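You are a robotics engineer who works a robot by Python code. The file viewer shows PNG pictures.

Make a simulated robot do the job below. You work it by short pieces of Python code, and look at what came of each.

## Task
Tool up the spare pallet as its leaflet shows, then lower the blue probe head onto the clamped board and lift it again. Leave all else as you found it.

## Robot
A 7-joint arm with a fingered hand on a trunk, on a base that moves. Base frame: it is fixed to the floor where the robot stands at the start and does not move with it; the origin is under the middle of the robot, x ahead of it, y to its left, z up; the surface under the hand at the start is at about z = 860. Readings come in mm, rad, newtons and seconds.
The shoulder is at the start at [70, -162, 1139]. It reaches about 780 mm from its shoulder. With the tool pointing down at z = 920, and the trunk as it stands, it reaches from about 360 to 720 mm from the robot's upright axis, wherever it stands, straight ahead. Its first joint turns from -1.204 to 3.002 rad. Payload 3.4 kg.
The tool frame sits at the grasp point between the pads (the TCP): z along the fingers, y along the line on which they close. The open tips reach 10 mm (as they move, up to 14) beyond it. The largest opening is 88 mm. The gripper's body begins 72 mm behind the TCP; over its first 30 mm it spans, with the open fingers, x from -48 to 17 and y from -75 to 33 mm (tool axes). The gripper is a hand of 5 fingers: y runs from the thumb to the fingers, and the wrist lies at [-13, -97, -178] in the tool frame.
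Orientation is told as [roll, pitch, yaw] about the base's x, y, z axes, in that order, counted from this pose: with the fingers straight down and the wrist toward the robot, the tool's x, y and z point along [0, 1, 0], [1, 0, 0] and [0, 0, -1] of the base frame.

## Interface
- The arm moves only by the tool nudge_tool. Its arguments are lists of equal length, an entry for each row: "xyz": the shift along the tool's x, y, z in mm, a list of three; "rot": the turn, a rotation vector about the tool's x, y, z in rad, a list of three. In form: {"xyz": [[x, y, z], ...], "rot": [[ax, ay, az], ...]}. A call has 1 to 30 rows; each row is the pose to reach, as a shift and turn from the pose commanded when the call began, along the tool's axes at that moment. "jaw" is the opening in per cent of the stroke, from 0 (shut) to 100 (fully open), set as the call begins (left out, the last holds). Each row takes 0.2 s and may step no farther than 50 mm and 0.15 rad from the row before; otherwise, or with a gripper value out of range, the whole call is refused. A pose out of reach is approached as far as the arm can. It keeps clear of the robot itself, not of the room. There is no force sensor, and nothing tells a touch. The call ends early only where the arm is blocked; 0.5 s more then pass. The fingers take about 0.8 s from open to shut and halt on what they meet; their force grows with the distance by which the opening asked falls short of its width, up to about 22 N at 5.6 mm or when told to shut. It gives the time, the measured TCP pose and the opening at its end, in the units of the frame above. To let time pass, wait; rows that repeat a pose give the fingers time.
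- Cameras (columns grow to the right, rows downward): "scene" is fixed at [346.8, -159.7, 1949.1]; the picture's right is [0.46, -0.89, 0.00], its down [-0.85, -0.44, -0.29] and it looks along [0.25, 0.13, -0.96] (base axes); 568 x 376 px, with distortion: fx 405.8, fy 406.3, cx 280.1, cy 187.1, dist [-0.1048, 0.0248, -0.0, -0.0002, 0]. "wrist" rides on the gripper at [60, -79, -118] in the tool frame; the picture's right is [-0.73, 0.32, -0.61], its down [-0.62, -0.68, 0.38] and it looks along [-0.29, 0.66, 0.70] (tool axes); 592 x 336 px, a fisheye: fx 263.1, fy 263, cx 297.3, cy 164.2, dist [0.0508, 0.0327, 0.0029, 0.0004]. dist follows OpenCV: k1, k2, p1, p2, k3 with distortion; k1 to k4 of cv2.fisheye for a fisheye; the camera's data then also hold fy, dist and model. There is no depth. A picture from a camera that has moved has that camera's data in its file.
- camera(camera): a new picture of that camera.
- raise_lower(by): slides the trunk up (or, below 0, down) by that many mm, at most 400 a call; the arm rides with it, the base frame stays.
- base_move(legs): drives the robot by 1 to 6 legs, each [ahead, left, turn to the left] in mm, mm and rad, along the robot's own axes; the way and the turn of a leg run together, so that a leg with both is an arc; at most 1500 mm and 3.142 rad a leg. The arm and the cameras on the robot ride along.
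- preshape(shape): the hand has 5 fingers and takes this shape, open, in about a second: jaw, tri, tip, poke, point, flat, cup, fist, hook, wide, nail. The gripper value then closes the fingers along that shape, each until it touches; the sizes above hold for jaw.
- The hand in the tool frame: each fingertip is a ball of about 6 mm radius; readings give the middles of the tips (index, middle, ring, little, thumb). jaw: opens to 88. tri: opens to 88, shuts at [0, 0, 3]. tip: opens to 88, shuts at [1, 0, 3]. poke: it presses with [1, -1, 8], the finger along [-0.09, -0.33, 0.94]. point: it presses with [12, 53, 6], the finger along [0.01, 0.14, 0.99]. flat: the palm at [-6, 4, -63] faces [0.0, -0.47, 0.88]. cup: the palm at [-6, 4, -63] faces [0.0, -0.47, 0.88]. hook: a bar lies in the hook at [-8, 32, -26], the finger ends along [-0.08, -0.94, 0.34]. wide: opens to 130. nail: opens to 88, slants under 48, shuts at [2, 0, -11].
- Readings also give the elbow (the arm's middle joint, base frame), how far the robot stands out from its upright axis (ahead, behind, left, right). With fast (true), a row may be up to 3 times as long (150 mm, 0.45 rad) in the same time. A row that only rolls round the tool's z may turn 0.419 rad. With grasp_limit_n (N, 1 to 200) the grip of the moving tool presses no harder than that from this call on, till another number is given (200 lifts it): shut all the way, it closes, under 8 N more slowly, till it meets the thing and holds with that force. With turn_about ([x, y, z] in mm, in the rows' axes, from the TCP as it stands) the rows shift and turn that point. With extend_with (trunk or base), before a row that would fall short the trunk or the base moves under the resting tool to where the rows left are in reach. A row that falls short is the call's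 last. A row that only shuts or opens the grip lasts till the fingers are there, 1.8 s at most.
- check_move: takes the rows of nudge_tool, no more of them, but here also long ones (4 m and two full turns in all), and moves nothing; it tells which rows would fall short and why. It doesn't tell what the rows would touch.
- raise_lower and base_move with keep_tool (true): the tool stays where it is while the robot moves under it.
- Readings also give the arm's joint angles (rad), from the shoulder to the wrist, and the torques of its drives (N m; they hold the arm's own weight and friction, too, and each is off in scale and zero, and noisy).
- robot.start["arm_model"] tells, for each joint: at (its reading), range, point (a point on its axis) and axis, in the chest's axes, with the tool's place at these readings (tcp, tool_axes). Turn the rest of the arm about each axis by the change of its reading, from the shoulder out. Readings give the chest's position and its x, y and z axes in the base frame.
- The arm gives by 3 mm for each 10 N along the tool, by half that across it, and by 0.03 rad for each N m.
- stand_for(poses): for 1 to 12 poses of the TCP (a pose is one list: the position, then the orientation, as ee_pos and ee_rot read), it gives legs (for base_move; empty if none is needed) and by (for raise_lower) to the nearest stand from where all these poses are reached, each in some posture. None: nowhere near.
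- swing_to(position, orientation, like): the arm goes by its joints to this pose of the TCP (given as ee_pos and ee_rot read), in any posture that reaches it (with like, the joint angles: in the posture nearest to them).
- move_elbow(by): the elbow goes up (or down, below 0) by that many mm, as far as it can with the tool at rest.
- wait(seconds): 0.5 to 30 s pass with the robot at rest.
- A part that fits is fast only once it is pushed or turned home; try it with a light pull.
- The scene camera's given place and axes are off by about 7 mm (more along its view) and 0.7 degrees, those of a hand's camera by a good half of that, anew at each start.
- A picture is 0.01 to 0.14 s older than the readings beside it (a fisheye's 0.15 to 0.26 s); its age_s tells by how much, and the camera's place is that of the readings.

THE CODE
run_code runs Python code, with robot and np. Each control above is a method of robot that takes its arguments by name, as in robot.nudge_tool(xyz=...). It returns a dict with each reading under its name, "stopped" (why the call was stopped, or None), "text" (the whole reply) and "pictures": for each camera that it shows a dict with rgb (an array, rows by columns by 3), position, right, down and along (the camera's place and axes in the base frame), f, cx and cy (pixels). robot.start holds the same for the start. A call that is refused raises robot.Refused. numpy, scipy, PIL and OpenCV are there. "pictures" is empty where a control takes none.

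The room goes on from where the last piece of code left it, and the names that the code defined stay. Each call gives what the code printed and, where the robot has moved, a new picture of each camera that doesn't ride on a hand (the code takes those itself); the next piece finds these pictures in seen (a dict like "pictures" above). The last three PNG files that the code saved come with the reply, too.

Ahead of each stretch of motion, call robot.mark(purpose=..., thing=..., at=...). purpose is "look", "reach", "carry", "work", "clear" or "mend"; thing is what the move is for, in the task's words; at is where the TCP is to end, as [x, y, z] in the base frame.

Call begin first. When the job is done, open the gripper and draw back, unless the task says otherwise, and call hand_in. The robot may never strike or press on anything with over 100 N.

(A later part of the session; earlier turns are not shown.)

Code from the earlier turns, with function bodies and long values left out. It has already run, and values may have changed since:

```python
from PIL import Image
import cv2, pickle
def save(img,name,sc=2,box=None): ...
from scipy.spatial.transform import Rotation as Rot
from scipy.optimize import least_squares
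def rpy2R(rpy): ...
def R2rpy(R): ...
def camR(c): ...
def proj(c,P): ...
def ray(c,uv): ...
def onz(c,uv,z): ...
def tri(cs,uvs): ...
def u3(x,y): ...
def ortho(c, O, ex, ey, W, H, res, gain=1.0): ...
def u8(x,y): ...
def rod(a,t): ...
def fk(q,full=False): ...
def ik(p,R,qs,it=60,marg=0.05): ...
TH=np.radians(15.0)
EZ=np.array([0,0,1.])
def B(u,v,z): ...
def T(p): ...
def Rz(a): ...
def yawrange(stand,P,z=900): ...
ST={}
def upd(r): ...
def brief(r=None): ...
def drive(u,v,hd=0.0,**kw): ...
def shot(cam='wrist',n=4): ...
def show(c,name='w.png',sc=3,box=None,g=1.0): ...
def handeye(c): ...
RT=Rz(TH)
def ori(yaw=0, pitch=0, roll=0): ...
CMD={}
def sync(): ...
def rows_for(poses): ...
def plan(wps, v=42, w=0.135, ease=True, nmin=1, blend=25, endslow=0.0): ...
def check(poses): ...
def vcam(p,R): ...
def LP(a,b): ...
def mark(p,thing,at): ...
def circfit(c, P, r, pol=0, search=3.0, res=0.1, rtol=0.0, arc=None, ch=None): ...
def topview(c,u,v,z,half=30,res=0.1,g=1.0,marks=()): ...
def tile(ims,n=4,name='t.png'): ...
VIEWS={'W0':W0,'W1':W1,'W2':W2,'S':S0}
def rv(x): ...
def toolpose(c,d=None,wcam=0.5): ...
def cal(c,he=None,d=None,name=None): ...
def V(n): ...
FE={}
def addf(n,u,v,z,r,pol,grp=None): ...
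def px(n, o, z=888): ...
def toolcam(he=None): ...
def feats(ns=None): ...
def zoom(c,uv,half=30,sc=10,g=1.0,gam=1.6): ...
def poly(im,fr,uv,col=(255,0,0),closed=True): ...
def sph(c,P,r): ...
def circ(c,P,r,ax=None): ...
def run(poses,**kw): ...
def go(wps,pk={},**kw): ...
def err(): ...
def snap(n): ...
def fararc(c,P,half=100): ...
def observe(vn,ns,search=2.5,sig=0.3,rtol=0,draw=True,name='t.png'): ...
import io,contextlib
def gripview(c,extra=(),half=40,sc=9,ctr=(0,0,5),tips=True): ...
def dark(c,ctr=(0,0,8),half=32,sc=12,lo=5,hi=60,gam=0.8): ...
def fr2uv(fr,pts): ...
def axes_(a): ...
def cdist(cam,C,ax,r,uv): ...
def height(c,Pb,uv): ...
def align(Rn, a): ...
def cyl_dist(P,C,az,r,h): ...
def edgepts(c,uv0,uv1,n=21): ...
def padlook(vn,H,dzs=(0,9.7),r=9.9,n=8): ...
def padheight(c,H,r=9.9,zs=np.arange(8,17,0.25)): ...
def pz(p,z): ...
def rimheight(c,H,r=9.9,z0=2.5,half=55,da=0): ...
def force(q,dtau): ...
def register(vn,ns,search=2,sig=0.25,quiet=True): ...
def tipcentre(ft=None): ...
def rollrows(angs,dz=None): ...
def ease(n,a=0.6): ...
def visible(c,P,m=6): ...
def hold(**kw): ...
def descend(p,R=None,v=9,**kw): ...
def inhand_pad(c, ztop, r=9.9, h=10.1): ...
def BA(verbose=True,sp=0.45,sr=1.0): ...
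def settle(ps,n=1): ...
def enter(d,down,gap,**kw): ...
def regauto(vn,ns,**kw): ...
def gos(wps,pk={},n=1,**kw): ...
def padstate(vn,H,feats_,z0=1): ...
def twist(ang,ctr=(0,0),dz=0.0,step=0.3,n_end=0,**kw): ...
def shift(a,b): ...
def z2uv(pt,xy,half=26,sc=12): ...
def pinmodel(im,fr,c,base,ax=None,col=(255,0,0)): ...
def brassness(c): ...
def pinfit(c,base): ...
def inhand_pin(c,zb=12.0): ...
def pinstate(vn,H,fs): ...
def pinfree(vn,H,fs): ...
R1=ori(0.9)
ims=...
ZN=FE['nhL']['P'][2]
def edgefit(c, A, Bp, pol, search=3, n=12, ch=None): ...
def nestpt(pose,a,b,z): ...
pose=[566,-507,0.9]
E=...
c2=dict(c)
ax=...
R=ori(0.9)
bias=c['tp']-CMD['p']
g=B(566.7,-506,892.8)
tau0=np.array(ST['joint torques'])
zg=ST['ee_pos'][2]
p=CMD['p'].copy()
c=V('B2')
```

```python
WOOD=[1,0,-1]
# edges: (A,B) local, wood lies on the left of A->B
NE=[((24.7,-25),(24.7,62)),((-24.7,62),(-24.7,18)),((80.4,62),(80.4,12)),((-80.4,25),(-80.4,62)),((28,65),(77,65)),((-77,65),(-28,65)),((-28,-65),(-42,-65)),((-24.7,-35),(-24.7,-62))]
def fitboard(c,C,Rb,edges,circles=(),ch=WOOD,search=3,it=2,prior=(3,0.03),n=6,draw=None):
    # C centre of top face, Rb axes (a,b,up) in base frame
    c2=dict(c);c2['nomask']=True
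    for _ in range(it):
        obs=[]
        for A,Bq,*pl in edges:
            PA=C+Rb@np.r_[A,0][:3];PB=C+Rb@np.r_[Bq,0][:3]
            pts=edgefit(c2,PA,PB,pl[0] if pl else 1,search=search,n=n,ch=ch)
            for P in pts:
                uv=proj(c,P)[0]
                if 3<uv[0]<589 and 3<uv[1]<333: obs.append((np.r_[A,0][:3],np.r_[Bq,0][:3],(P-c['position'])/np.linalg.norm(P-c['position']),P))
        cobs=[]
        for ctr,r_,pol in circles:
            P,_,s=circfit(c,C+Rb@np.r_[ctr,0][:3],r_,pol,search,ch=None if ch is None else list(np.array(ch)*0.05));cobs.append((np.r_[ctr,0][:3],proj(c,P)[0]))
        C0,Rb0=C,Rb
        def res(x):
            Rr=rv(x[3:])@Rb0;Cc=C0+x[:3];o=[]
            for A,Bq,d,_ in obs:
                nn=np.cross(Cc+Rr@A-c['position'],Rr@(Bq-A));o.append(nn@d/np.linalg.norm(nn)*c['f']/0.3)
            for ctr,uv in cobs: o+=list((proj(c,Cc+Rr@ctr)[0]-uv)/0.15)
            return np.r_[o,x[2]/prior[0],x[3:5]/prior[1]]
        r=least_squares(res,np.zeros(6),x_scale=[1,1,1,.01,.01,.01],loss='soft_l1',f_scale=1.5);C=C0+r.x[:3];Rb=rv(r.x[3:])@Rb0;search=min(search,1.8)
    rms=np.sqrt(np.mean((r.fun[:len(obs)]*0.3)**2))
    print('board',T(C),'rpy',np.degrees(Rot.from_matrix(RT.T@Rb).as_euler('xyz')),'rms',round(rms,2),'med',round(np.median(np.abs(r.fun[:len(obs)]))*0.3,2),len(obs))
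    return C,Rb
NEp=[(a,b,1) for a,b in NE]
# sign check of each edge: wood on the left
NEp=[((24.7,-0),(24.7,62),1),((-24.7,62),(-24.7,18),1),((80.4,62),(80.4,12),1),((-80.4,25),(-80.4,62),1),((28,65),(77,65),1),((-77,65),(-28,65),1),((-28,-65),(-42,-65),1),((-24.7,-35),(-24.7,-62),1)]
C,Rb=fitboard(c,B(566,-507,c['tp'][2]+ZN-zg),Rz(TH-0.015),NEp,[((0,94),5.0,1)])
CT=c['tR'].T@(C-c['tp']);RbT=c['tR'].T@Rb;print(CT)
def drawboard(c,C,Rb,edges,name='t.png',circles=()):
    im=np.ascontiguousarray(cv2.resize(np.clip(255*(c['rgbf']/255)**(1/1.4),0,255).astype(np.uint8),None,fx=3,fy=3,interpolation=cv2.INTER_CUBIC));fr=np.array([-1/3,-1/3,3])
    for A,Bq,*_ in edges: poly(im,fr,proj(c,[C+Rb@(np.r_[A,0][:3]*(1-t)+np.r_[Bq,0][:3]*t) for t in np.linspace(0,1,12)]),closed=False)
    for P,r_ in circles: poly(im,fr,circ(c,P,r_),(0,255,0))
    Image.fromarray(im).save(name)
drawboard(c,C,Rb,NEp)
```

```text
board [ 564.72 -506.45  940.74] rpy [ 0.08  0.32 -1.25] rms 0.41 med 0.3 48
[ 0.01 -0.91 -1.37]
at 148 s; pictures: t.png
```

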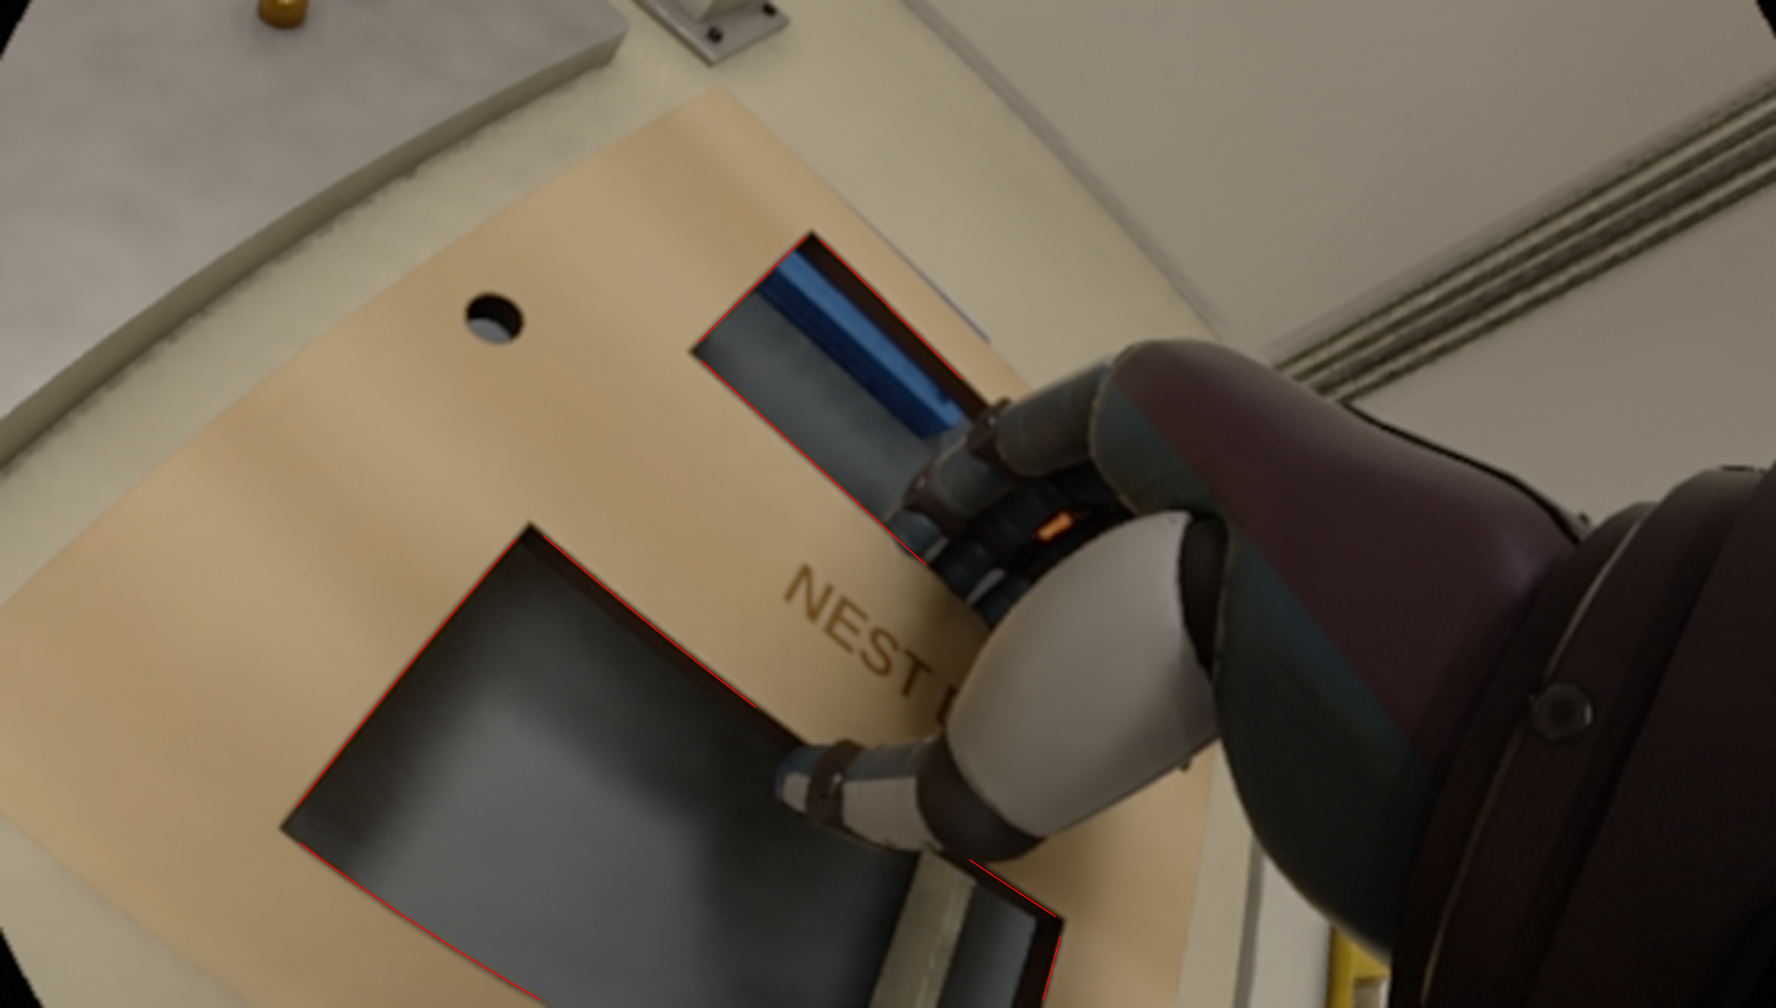

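```python
feats(['pL','pR','hNL','hFL','hFR','hNR'])
PY=np.radians(0.9);Rtar=Rz(TH+PY)
Ctar=FE['pL']['P']+Rtar@np.array([-0.1,-94,0])
print('holeR local',Rtar.T@(FE['pR']['P']-Ctar))
Rtool=Rtar@RbT.T;print(np.degrees(R2rpy(RT.T@Rtool)))
def tcpfor(ztop): return pz(Ctar,ztop)-Rtool@CT
gos([(tcpfor(944)+B(-4,-45,0),Rtool),(tcpfor(938),Rtool),(tcpfor(920),Rtool)],pk=dict(v=30,blend=14),n=2)
brief();VIEWS['B3']=shot(n=6);c=V('B3')
C,Rb=fitboard(c,c['tp']+c['tR']@CT,c['tR']@RbT,NEp,[((0,94),5.0,1)])
print('offset',T(C-Ctar),'tp-cmd',T(c['tp']-CMD['p']))
drawboard(c,C,Rb,NEp,circles=[(FE['pL']['P']+[0,0,28.7],2),(FE['hNL']['P']+[0,0,11.4],10),(FE['hFL']['P']+[0,0,11.4],10),(FE['pegN']['P'],3.8),(FE['g4']['P'],3)])
```

```text
pL [600.43 -86.23 876.86] r 3.9 sd [0.27 0.28 0.5 ]
pR [ 638.6  -274.07  876.89] r 3.9 sd [0.32 0.35 0.5 ]
hNL [525.48 -93.79 876.89] r 4.95 sd [0.33 0.32 0.5 ]
hFL [675.64 -91.06 876.84] r 4.95 sd [0.35 0.3  0.5 ]
hFR [ 678.6  -267.18  876.88] r 4.95 sd [0.41 0.37 0.51]
hNR [ 528.43 -269.42  876.88] r 4.95 sd [0.39 0.39 0.5 ]
holeR local [ 35.32 -94.42   0.02]
[-0.38 -0.49  3.01]
t 151.9 T [ 603.29 -180.29  919.7 ] rpyT [-0.34 -0.4   3.05] w 36.9 stop None q [ 1.23  1.27 -1.66  1.96  0.74 -0.79  1.  ] chest [ 122.68  105.86 1231.  ]
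board [ 601.22 -181.19  920.92] rpy [-0.32  0.11  2.78] rms 0.63 med 0.43 47
offset [-0.59 -0.97 44.06] tp-cmd [-0.37 -0.1   1.01]
at 152 s; pictures: scene, t.png
```

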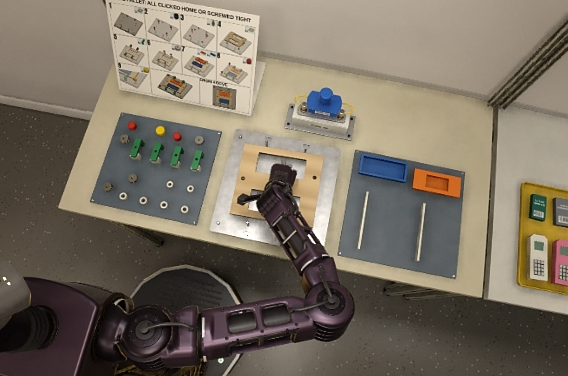

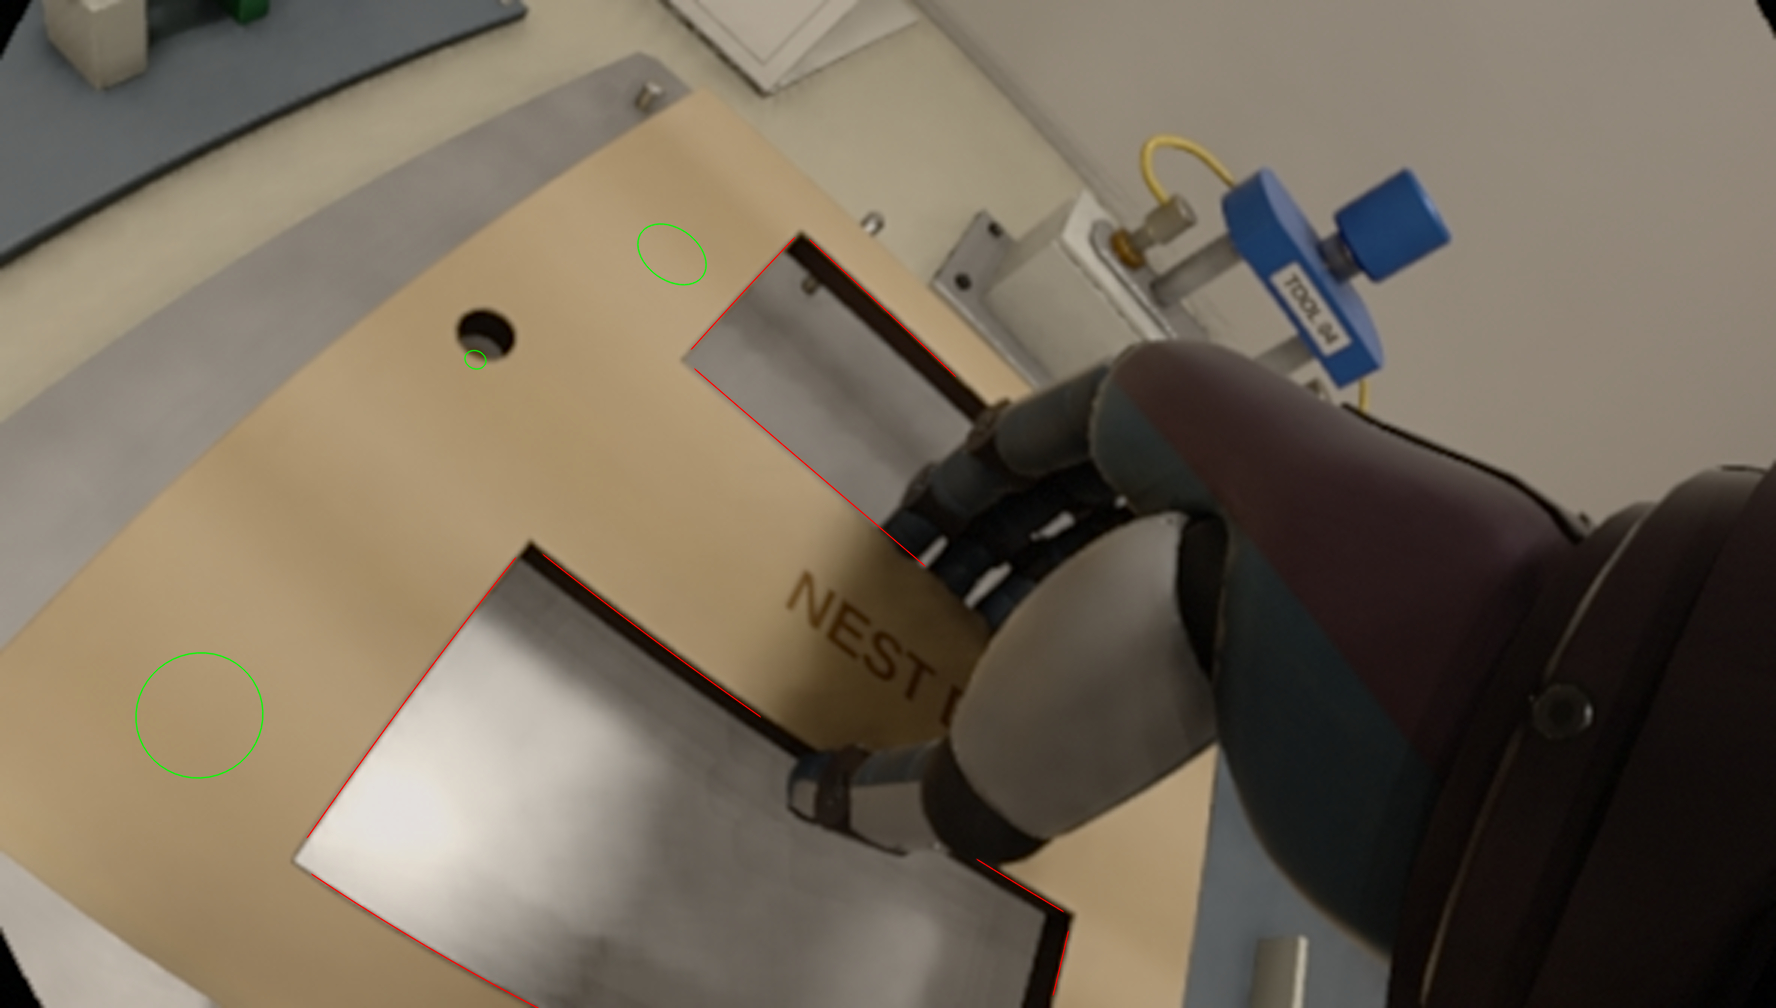

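```python
def correct(C,Rb,Ct,Rt,gain=1.0):
    # new commanded pose so that the held part at (C,Rb) comes to (Ct,Rt)
    dR=rv(gain*Rot.from_matrix(Rt@Rb.T).as_rotvec());return Ct+dR@(CMD['p']-C),dR@CMD['R']
pn,Rn=correct(C,Rb,pz(Ctar,917),Rtar)
run(settle(plan([(pn,Rn)],v=2,w=0.015,ease=False),2))
brief();VIEWS['B4']=shot(n=6);c=V('B4')
C,Rb=fitboard(c,pz(Ctar,917),Rtar,NEp,[((0,94),5.0,1)])
print('offset',T(C-Ctar),'tp-cmd',T(c['tp']-CMD['p']))
im,fr=zoom(c,proj(c,C+Rb@[0,94,0])[0],20,14,1.2);poly(im,fr,circ(c,FE['pL']['P']+[0,0,28.7],2),(0,255,0));poly(im,fr,circ(c,C+Rb@[0,94,0],5));poly(im,fr,circ(c,C+Rb@[0,94,-9],5));tile([im],1)
```

```text
t 152.9 T [ 602.84 -179.65  915.6 ] rpyT [-0.06 -0.4   1.33] w 37.2 stop None q [ 1.22  1.26 -1.65  1.96  0.71 -0.81  1.05] chest [ 122.68  105.86 1231.  ]
board [ 601.51 -180.03  917.39] rpy [0.05 0.1  1.02] rms 0.7 med 0.45 47
offset [-0.29  0.18 40.53] tp-cmd [-0.71 -0.    1.35]
at 153 s; pictures: scene, t.png
```

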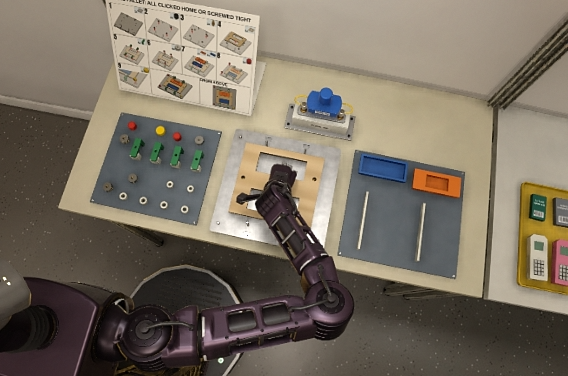

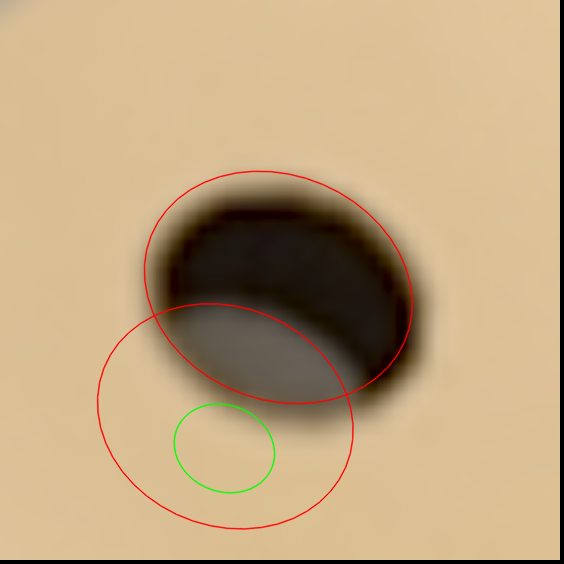

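```python
p=CMD['p']+B(0.6,0,0);R=CMD['R']
run(settle(plan([(p-[0,0,13],R)],v=3,ease=False),1))
brief();VIEWS['B5']=shot(n=6);c=V('B5')
C,Rb=fitboard(c,pz(Ctar,904.5),Rtar,NEp,[])
print('offset',T(C-Ctar),'tp-cmd',T(c['tp']-CMD['p']),ST['joint torques']);show(c)
```

```text
t 154.2 T [ 603.88 -178.89  903.  ] rpyT [-0.06 -0.4   1.44] w 37.2 stop None q [ 1.21  1.24 -1.68  1.92  0.67 -0.77  1.08] chest [ 121.54  106.26 1232.8 ]
board [ 602.09 -179.74  905.23] rpy [2.3  0.3  1.08] rms 0.62 med 0.25 47
offset [ 0.28  0.48 28.36] tp-cmd [-0.58 -0.16  1.9 ] [8.8, 3.1, 4.96, 0.34, -0.52, 0.35, 0.0]
at 154 s; pictures: scene, w.png
```

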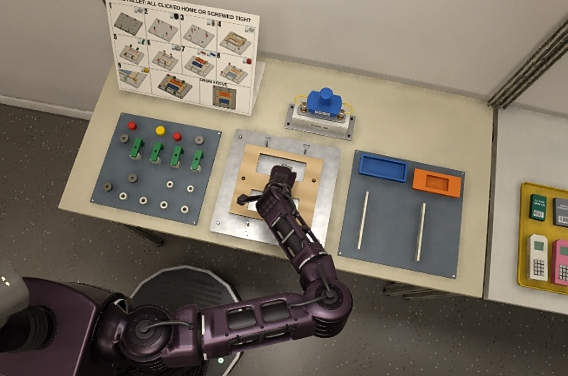

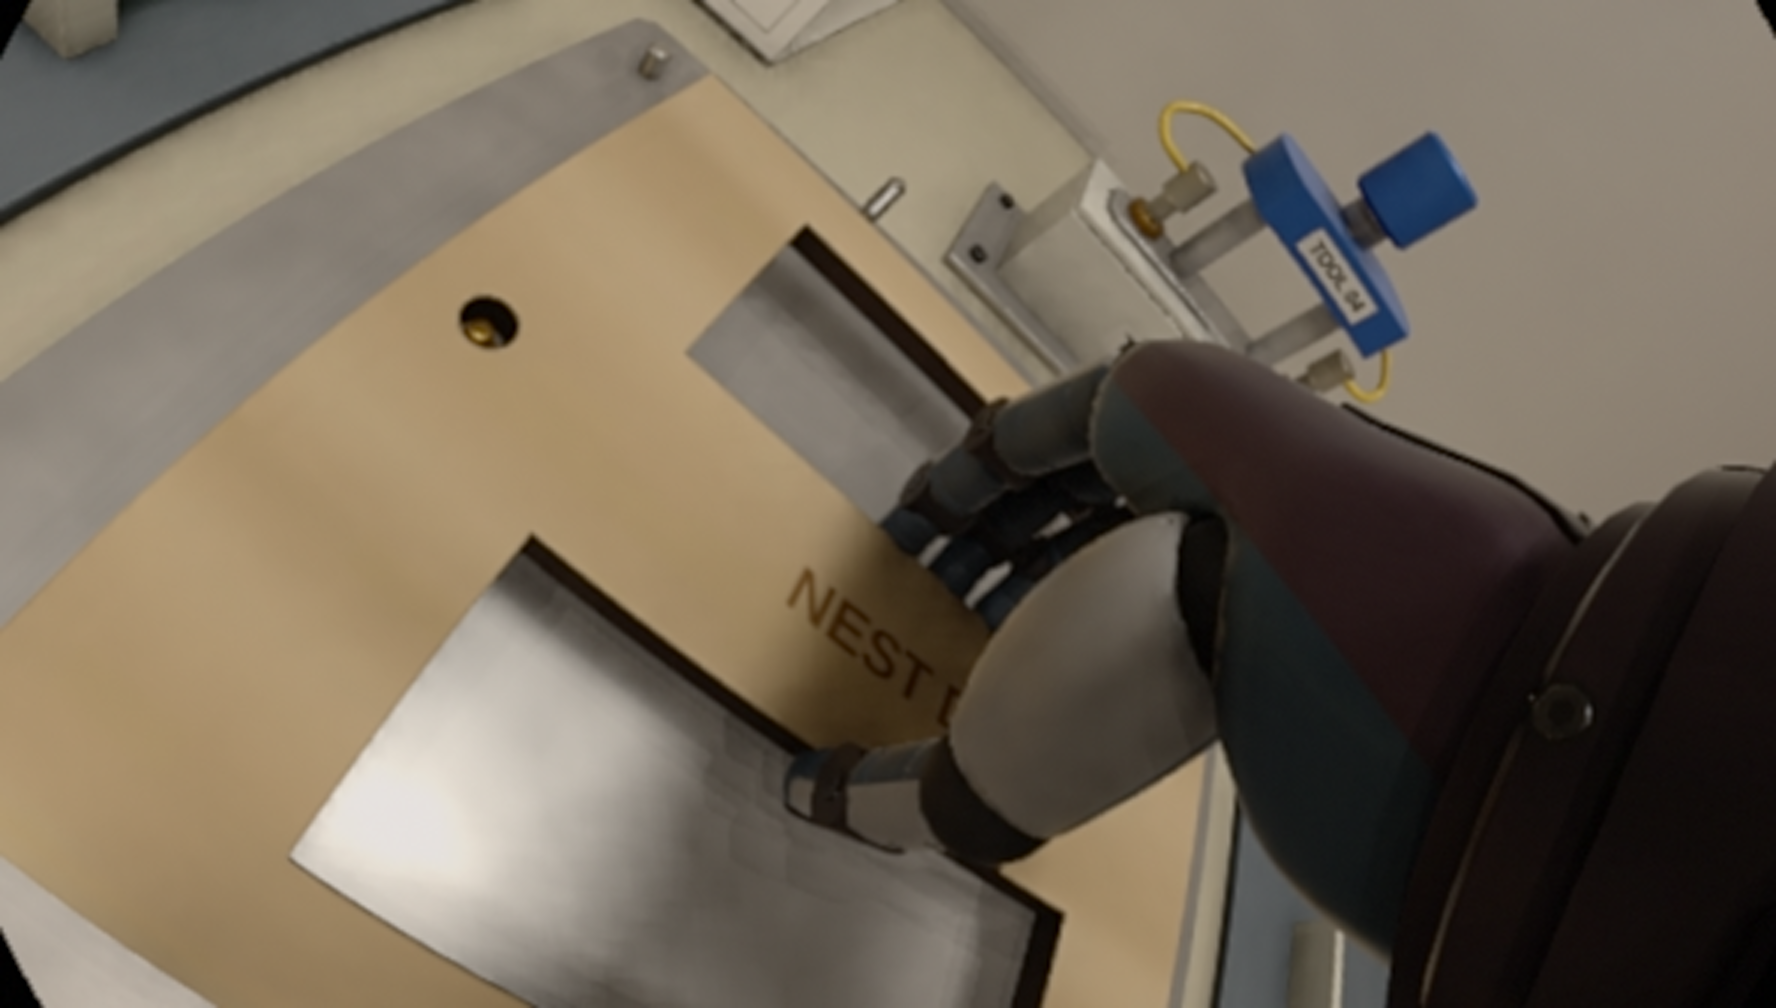

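```python
Hc=C+Rb@np.array([0,94,0]);Ph,r_,s=circfit(c,Hc,5.1,1,2,ch=[0.05,0,-0.05],rtol=0.4);print('hole',T(Ph-FE['pL']['P']),r_)
im,fr=zoom(c,proj(c,Hc)[0],16,20,1.3);poly(im,fr,circ(c,FE['pL']['P']+[0,0,28.7],2),(0,255,0));poly(im,fr,circ(c,Ph,r_));tile([im],1)
Sx=shot('scene',12);cs=cal(Sx);tile([topview(cs,602,-180,905,125,0.3)],1,'t2.png')
```

```text
hole [-1.18 -0.71 32.13] 4.949999999999999
at 154 s; pictures: t.png, t2.png
```

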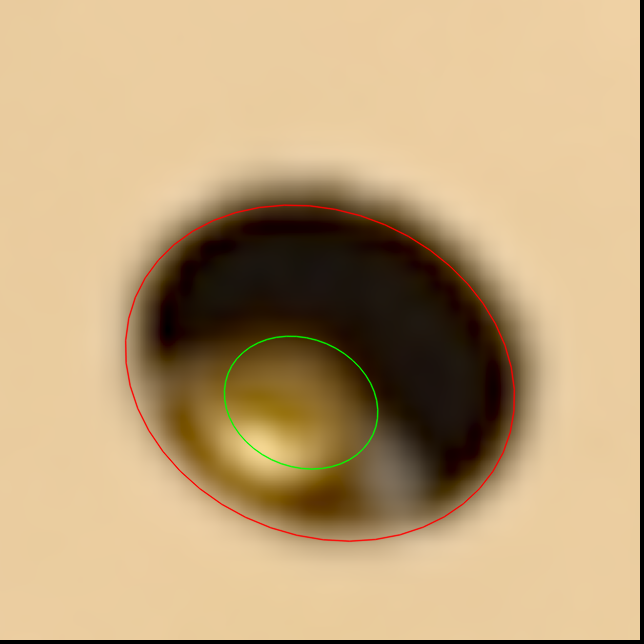

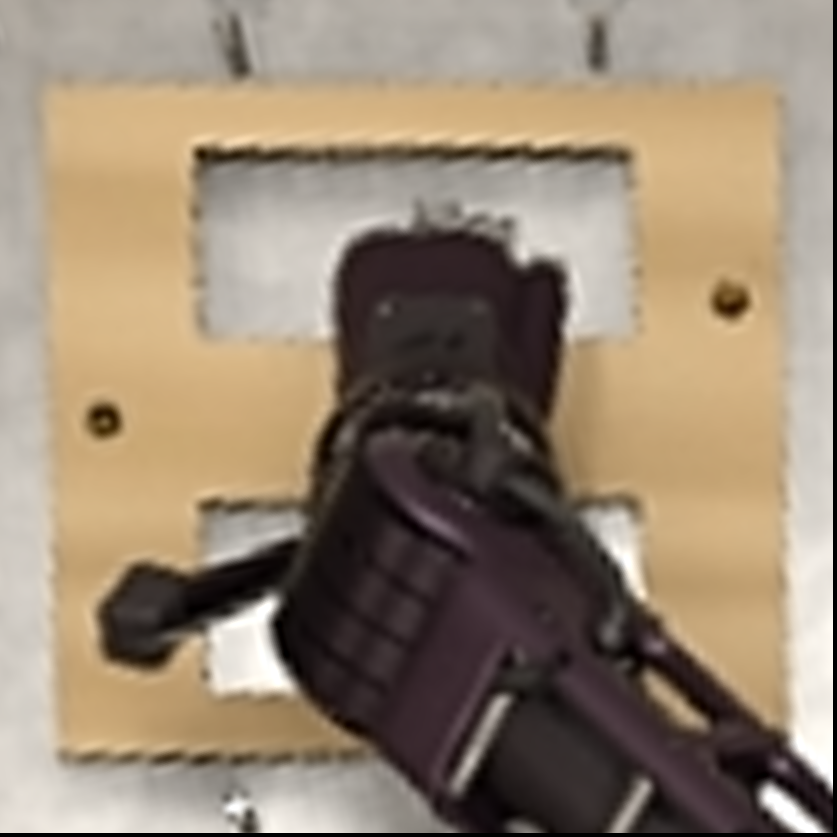

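```python
p=CMD['p']+B(0.45,1.0,0);R=Rz(np.radians(-0.27))@CMD['R']
run(settle([(p,R),(p-[0,0,2],R),(p-[0,0,4.5],R),(p-[0,0,7],R),(p-[0,0,9.5],R)],2))
brief();VIEWS['B6']=shot(n=6);c=V('B6')
C,Rb=fitboard(c,pz(Ctar,897.5),Rtar,NEp,[],search=4)
print('offset',T(C-Ctar),'tp-cmd',T(c['tp']-CMD['p']),ST['joint torques']);show(c)
```

```text
t 155.7 T [ 602.57 -178.75  896.4 ] rpyT [ 0.   -0.63  0.87] w 37.2 stop None q [ 1.19  1.23 -1.68  1.91  0.65 -0.77  1.1 ] chest [ 121.33  106.22 1233.3 ]
board [ 601.32 -179.41  898.82] rpy [0.7  0.54 1.01] rms 0.6 med 0.23 47
offset [-0.49  0.81 21.96] tp-cmd [-1.71 -0.63  4.44] [6.7, 2.31, 2.86, 0.73, -0.03, 0.14, 0.02]
at 156 s; pictures: scene, w.png
```

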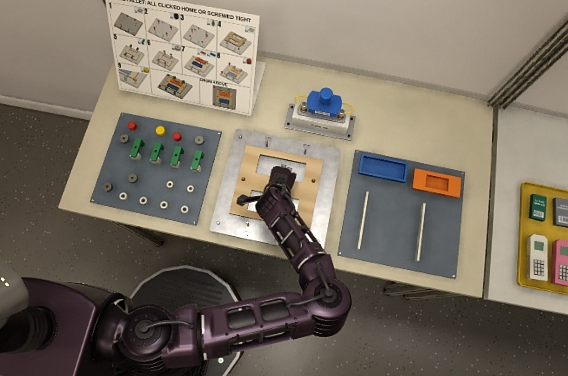

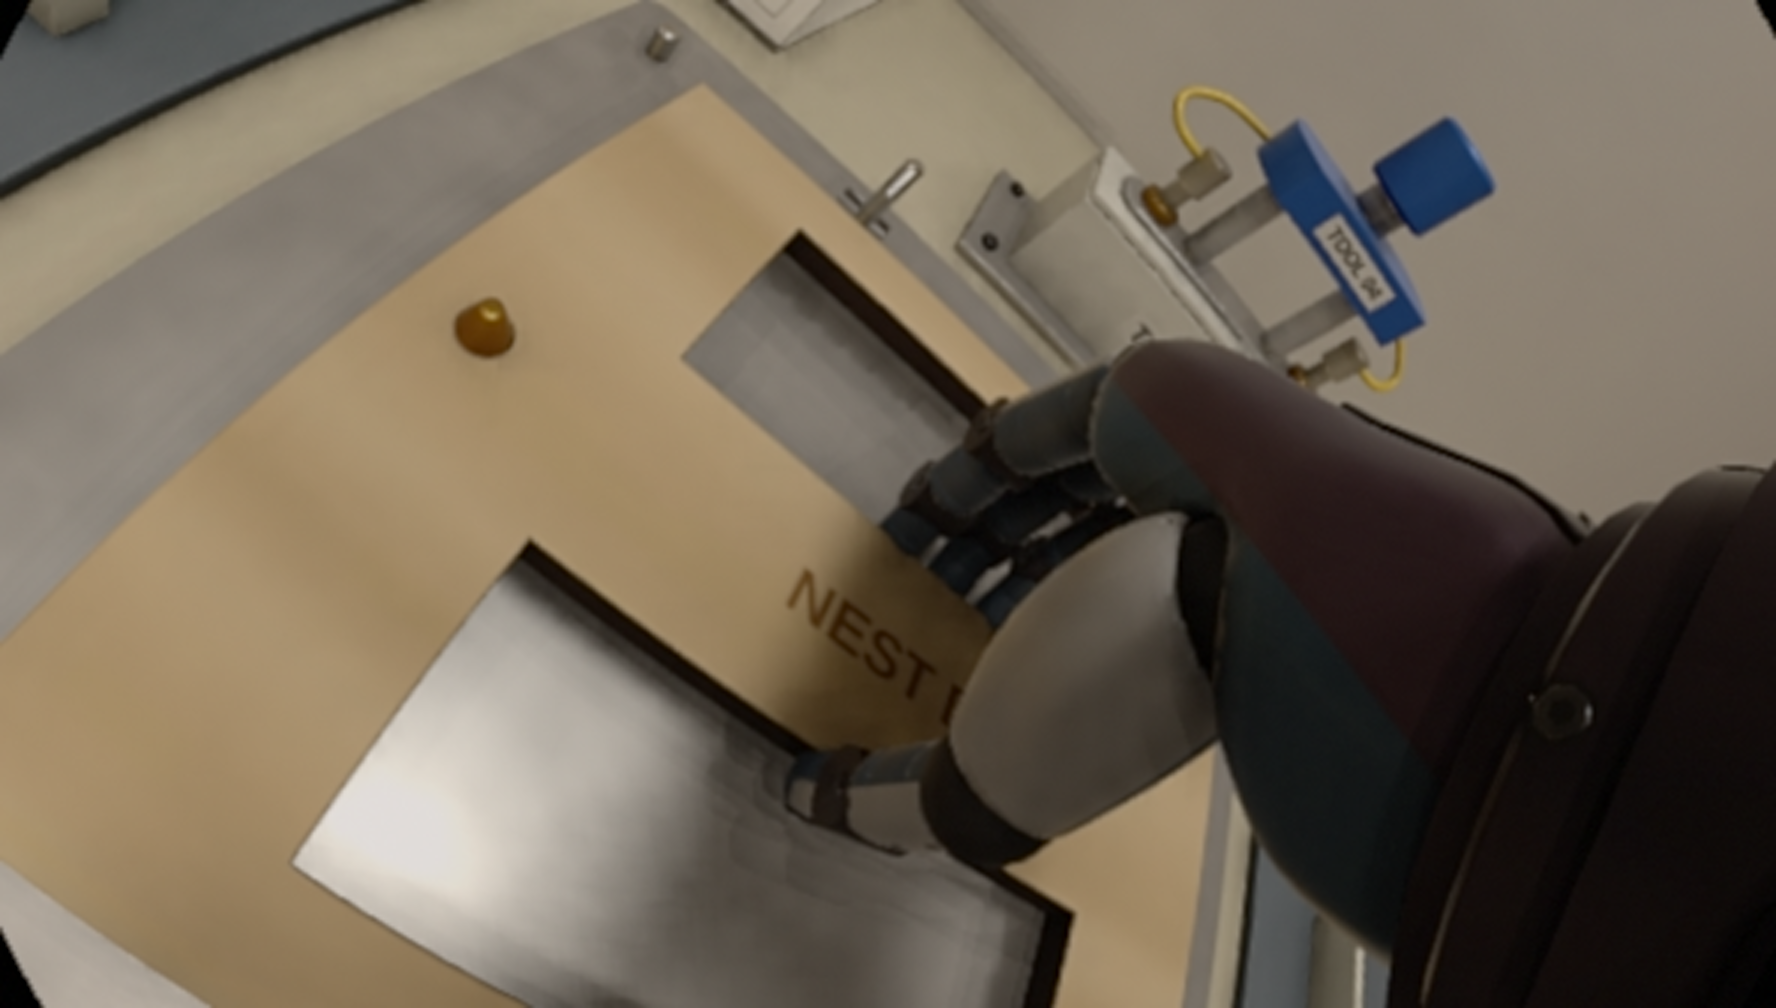

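```python
mark('work','nest board',pz(Ctar,895))
p=CMD['p']+B(0,0,0);R=CMD['R']
run(settle([(p-[0,0,3],R),(p-[0,0,6],R),(p-[0,0,9],R)],1))
brief();VIEWS['B7']=shot(n=6);c=V('B7')
C,Rb=fitboard(c,pz(Ctar,898),Rtar,NEp,[],search=3)
print('offset',T(C-Ctar),'tp',T(c['tp']),'tp-cmd',T(c['tp']-CMD['p']),ST['joint torques'],ST['fingertips']);show(c)
```

```text
t 156.7 T [ 603.93 -178.7   894.5 ] rpyT [-0.11 -0.92  0.93] w 37.7 stop None q [ 1.17  1.22 -1.67  1.9   0.63 -0.76  1.11] chest [ 119.62  107.19 1234.3 ]
board [ 601.56 -179.25  898.98] rpy [0.64 0.49 1.05] rms 0.58 med 0.31 47
offset [-0.24  0.96 22.12] tp [ 603.7  -178.62  894.62] tp-cmd [-0.7  -0.37 11.4 ] [1.12, 1.8, -1.12, 0.08, 0.54, -0.21, 0.0] [[4.7, 25.6, 2.7], [-9.3, 26.8, 1.8], [-23.2, 26.2, -0.2], [-36.5, 21.7, -10.2], [-0.8, -28.9, 2.6]]
at 157 s; pictures: scene, w.png
```

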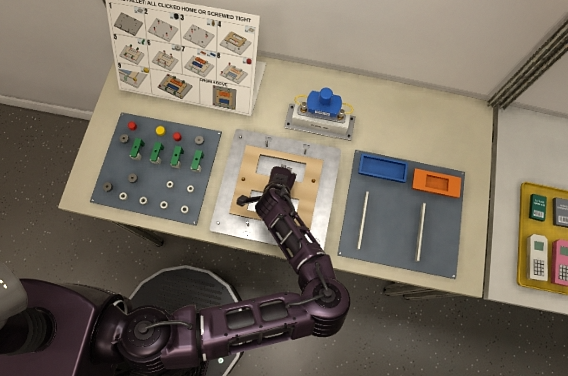

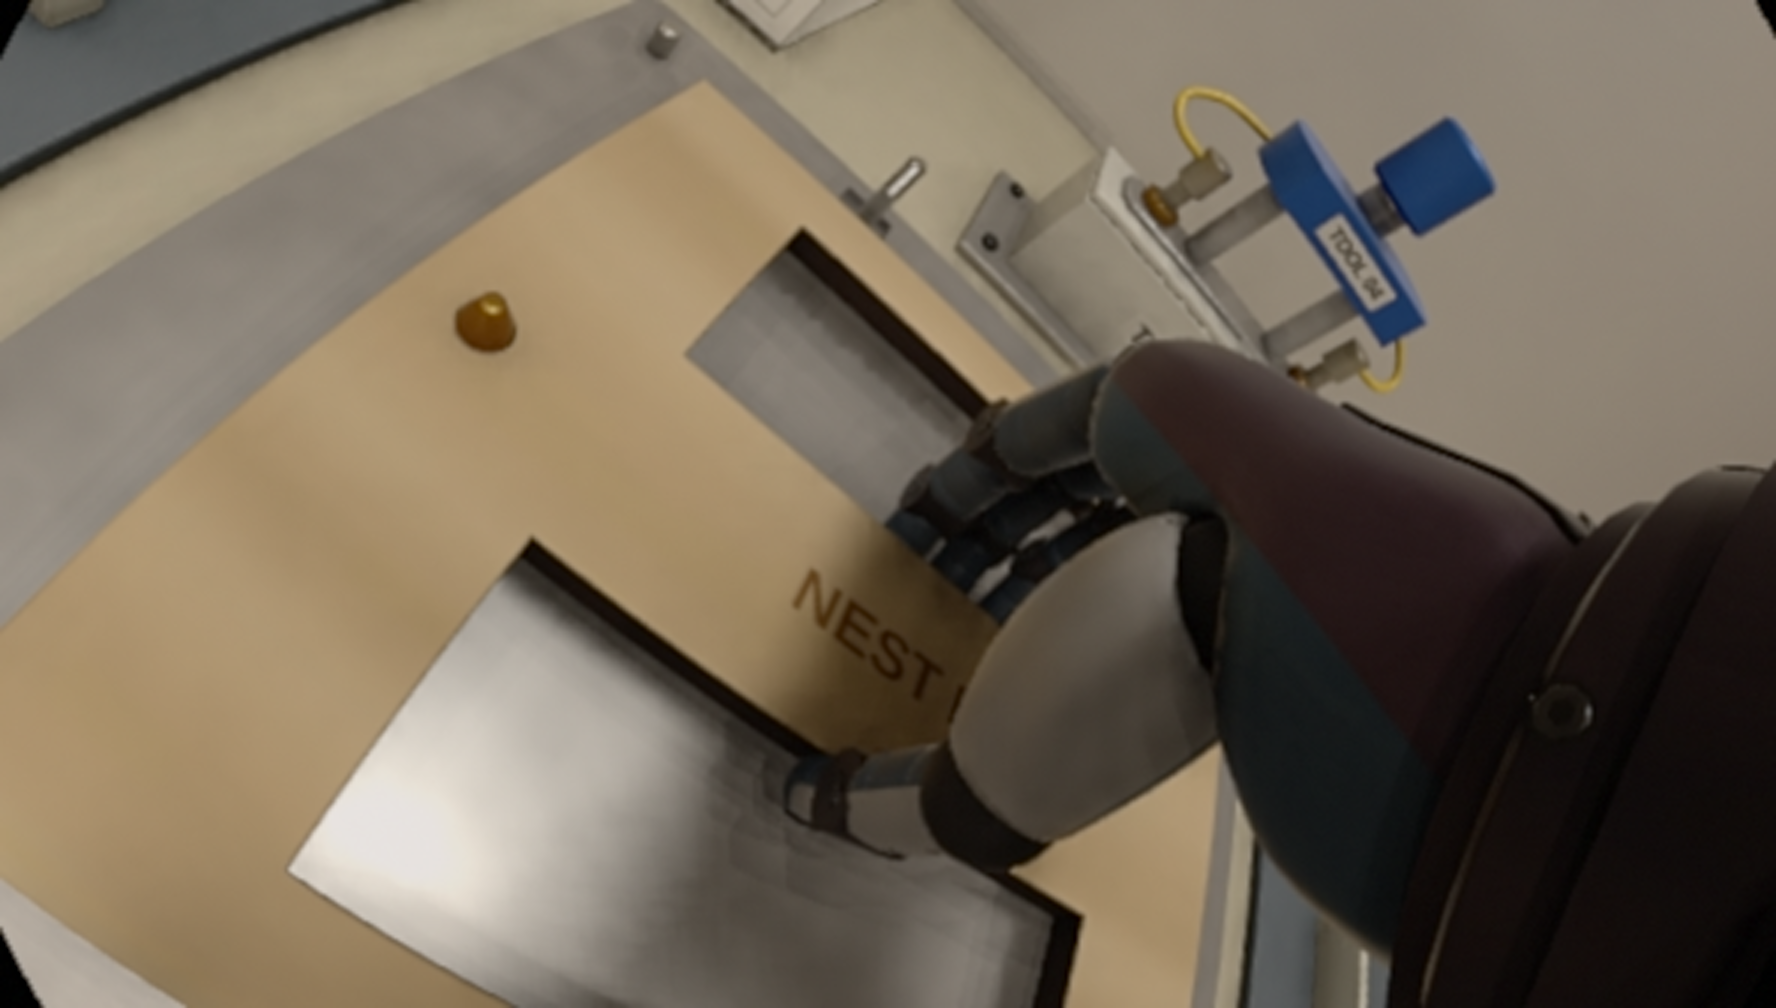

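```python
c1=V('B1')
NE1=[((24.7,-10),(24.7,62),1),((-24.7,62),(-24.7,0),1),((80.4,62),(80.4,5),1),((-80.4,15),(-80.4,62),1),((28,65),(77,65),1),((-77,65),(-28,65),1),((-28,-65),(-45,-65),1)]
fitboard(c1,B(566.7,-507,895.5),Rtar,NE1,[]);fitboard(c1,B(566.7,-507,895.5),Rtar,[e for e in NE1 if e[0]!=(-28,-65)]+[((-95,110),(95,110),-1)],[])
# edge positions with the plane fixed at the triangulated height
for e in NE1:
    pts=edgefit(dict(c1,nomask=True),B(566.7,-507,895.55)+Rtar@np.r_[e[0],0],B(566.7,-507,895.55)+Rtar@np.r_[e[1],0],1,ch=WOOD,n=6);loc=(pts-B(566.7,-507,895.55))@Rtar
    print(e,np.median(loc[:,0 if e[0][0]==e[1][0] else 1]).round(2))
Hp=FE['pL']['P']
for k in('B6','B7'):
    c=V(k);P0=Hp+[0,0,21];a=fararc(c,P0,0)[0]+180
    P,r_,s=circfit(c,P0,5.0,1,2.5,arc=(a-85,a+85));Pt,_,st=circfit(brassness(c),Hp+[0,0,28],2.4,-1,2.5,arc=(a+180-75,a+180+75),ch=[0.03,0,0])
    out=[]
    for Q0 in(P,Pt):
        d=Q0-c['position'];d/=np.linalg.norm(d);t=(Hp-c['position'])[:2]@d[:2]/(d[:2]@d[:2]);Q=c['position']+t*d;out.append((round(Q[2]-Hp[2],2),T(Q-Hp)[:2]))
    print(k,out)
im,fr=zoom(c,proj(c,P0)[0],16,20,1.3);poly(im,fr,circ(c,Pt,2.4),(0,255,0));poly(im,fr,circ(c,P,5));tile([im],1)
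```

```text
board [ 566.83 -506.8   895.77] rpy [0.69 0.57 1.03] rms 0.35 med 0.21 42
board [ 566.86 -506.81  896.38] rpy [-0.67  0.31  1.02] rms 0.34 med 0.17 42
((24.7, -10), (24.7, 62), 1) 24.55
((-24.7, 62), (-24.7, 0), 1) -24.03
((80.4, 62), (80.4, 5), 1) 80.3
((-80.4, 15), (-80.4, 62), 1) -80.45
((28, 65), (77, 65), 1) 65.35
((-77, 65), (-28, 65), 1) 65.15
((-28, -65), (-45, -65), 1) -64.65
B6 [(np.float64(20.97), array([-0.12,  0.28])), (np.float64(27.03), array([-0.24,  0.57]))]
B7 [(np.float64(21.55), array([-0.14,  0.34])), (np.float64(27.54), array([-0.25,  0.6 ]))]
at 157 s; pictures: t.png
```

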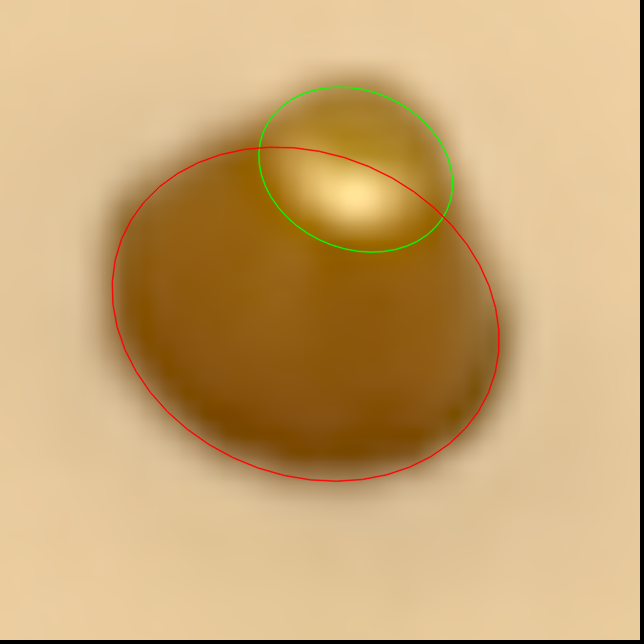

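```python
import matplotlib;matplotlib.use('Agg');import matplotlib.pyplot as plt
def wallprofile(c,C,Rb,a,b0,b1,axis=0):
    zs=np.arange(4,-15,-0.1);o=[]
    for z in zs:
        Q=[C+Rb@(np.array([a,b,z]) if axis==0 else np.array([b,a,z])) for b in np.linspace(b0,b1,15)]
        uv=proj(c,Q).astype(np.float32);o.append(cv2.remap(c['rgbf'].mean(2).astype(np.float32),uv[None,:,0],uv[None,:,1],cv2.INTER_CUBIC).mean())
    return zs,np.array(o)
fig,ax=plt.subplots(figsize=(12,6))
for k,z0 in(('B3',921),('B4',917),('B7',899)):
    c=V(k)
    with contextlib.redirect_stdout(io.StringIO()): C,Rb=fitboard(c,pz(Ctar,z0),Rz(TH+np.radians(2.8 if k=='B3' else 1)),NEp,[])
    Rl=Rz(np.arctan2(Rb[1,0],Rb[0,0]))
    for a,b0,b1,axs in((80.4,25,55,0),(-24.7,25,55,0),(-65,-30,-42,1)):
        zs,o=wallprofile(c,C,Rb,a,b0,b1,axs);ax.plot(zs,o,label=f'{k} {a}')
        g=np.gradient(o);i=g[:70].argmin();j=80+g[80:].argmax();print(k,a,round(zs[i],1),round(zs[j],1),round(zs[i]-zs[j],1))
ax.legend();ax.grid();fig.savefig('t.png');plt.close()
```

```text
Traceback (most recent call last):
  File "code91", line 2, in <module>
    import matplotlib;matplotlib.use('Agg');import matplotlib.pyplot as plt
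    ^^^^^^^^^^^^^^^^^
ModuleNotFoundError: No module named 'matplotlib'
at 157 s; pictures: none, as the robot has not moved
```

```python
def wallprofile(c,C,Rb,a,b0,b1,axis=0):
    zs=np.arange(4,-15,-0.1);o=[]
    for z in zs:
        Q=[C+Rb@(np.array([a,b,z]) if axis==0 else np.array([b,a,z])) for b in np.linspace(b0,b1,15)]
        uv=proj(c,Q).astype(np.float32);o.append(cv2.remap(c['rgbf'].mean(2).astype(np.float32),uv[None,:,0],uv[None,:,1],cv2.INTER_CUBIC).mean())
    return zs,np.array(o)
for k,z0 in(('B3',921),('B4',917),('B7',899)):
    c=V(k)
    with contextlib.redirect_stdout(io.StringIO()): C,Rb=fitboard(c,pz(Ctar,z0),Rz(TH+np.radians(2.8 if k=='B3' else 1)),NEp,[])
    for a,b0,b1,axs in((80.4,25,55,0),(-24.7,25,55,0),(-65,-30,-42,1)):
        zs,o=wallprofile(c,C,Rb,a,b0,b1,axs)
        g=np.gradient(o);i=g[:70].argmin();j=80+g[80:].argmax();print(k,a,round(zs[i],1),round(zs[j],1),round(zs[i]-zs[j],1),o[::10].round())
show(V('P4h'),'w.png',9,(20,5,150,110))
```

```text
B3 80.4 0.9 -7.4 8.3 [125. 128. 124.  82.  26.   5.   8.   9.   8.   8.   7.  27.  62.  77.  77.  75.  75.  78.  79.]
B3 -24.7 1.1 -6.6 7.7 [109. 110.  94.  54.  15.   4.   5.   6.   5.   5.  15.  35.  50.  54.  54.  53.  53.  54.  56.]
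B3 -65 0.5 -7.9 8.4 [114. 115. 117.  88.  26.   2.   4.   4.   4.   4.   2.   8.  34.  54.  55.  55.  55.  55.  54.]
B4 80.4 0.7 -7.7 8.4 [130. 133. 132. 101.  40.   7.   9.  10.  10.   9.   8.  23.  58.  80.  82.  81.  82.  82.  82.]
B4 -24.7 0.6 -6.9 7.5 [112. 114. 106.  71.  27.   6.   6.   8.   7.   6.  12.  29.  47.  55.  55.  53.  53.  55.  57.]
B4 -65 0.5 -7.9 8.4 [118. 119. 121.  94.  30.   2.   4.   4.   4.   4.   3.   8.  35.  55.  55.  55.  56.  57.  57.]
B7 80.4 0.6 -8.1 8.7 [126. 129. 130. 103.  40.   6.   9.  10.   9.   9.   8.   9.  23.  37.  40.  39.  39.  41.  43.]
B7 -24.7 0.8 -7.1 7.9 [110. 113. 102.  62.  19.   4.   5.   6.   6.   5.   6.  15.  25.  30.  30.  30.  31.  37.  44.]
B7 -65 0.5 -8.2 8.7 [116. 116. 119.  97.  33.   2.   4.   4.   4.   4.   3.   4.  19.  36.  37.  39.  43.  44.  44.]
at 157 s; pictures: w.png
```

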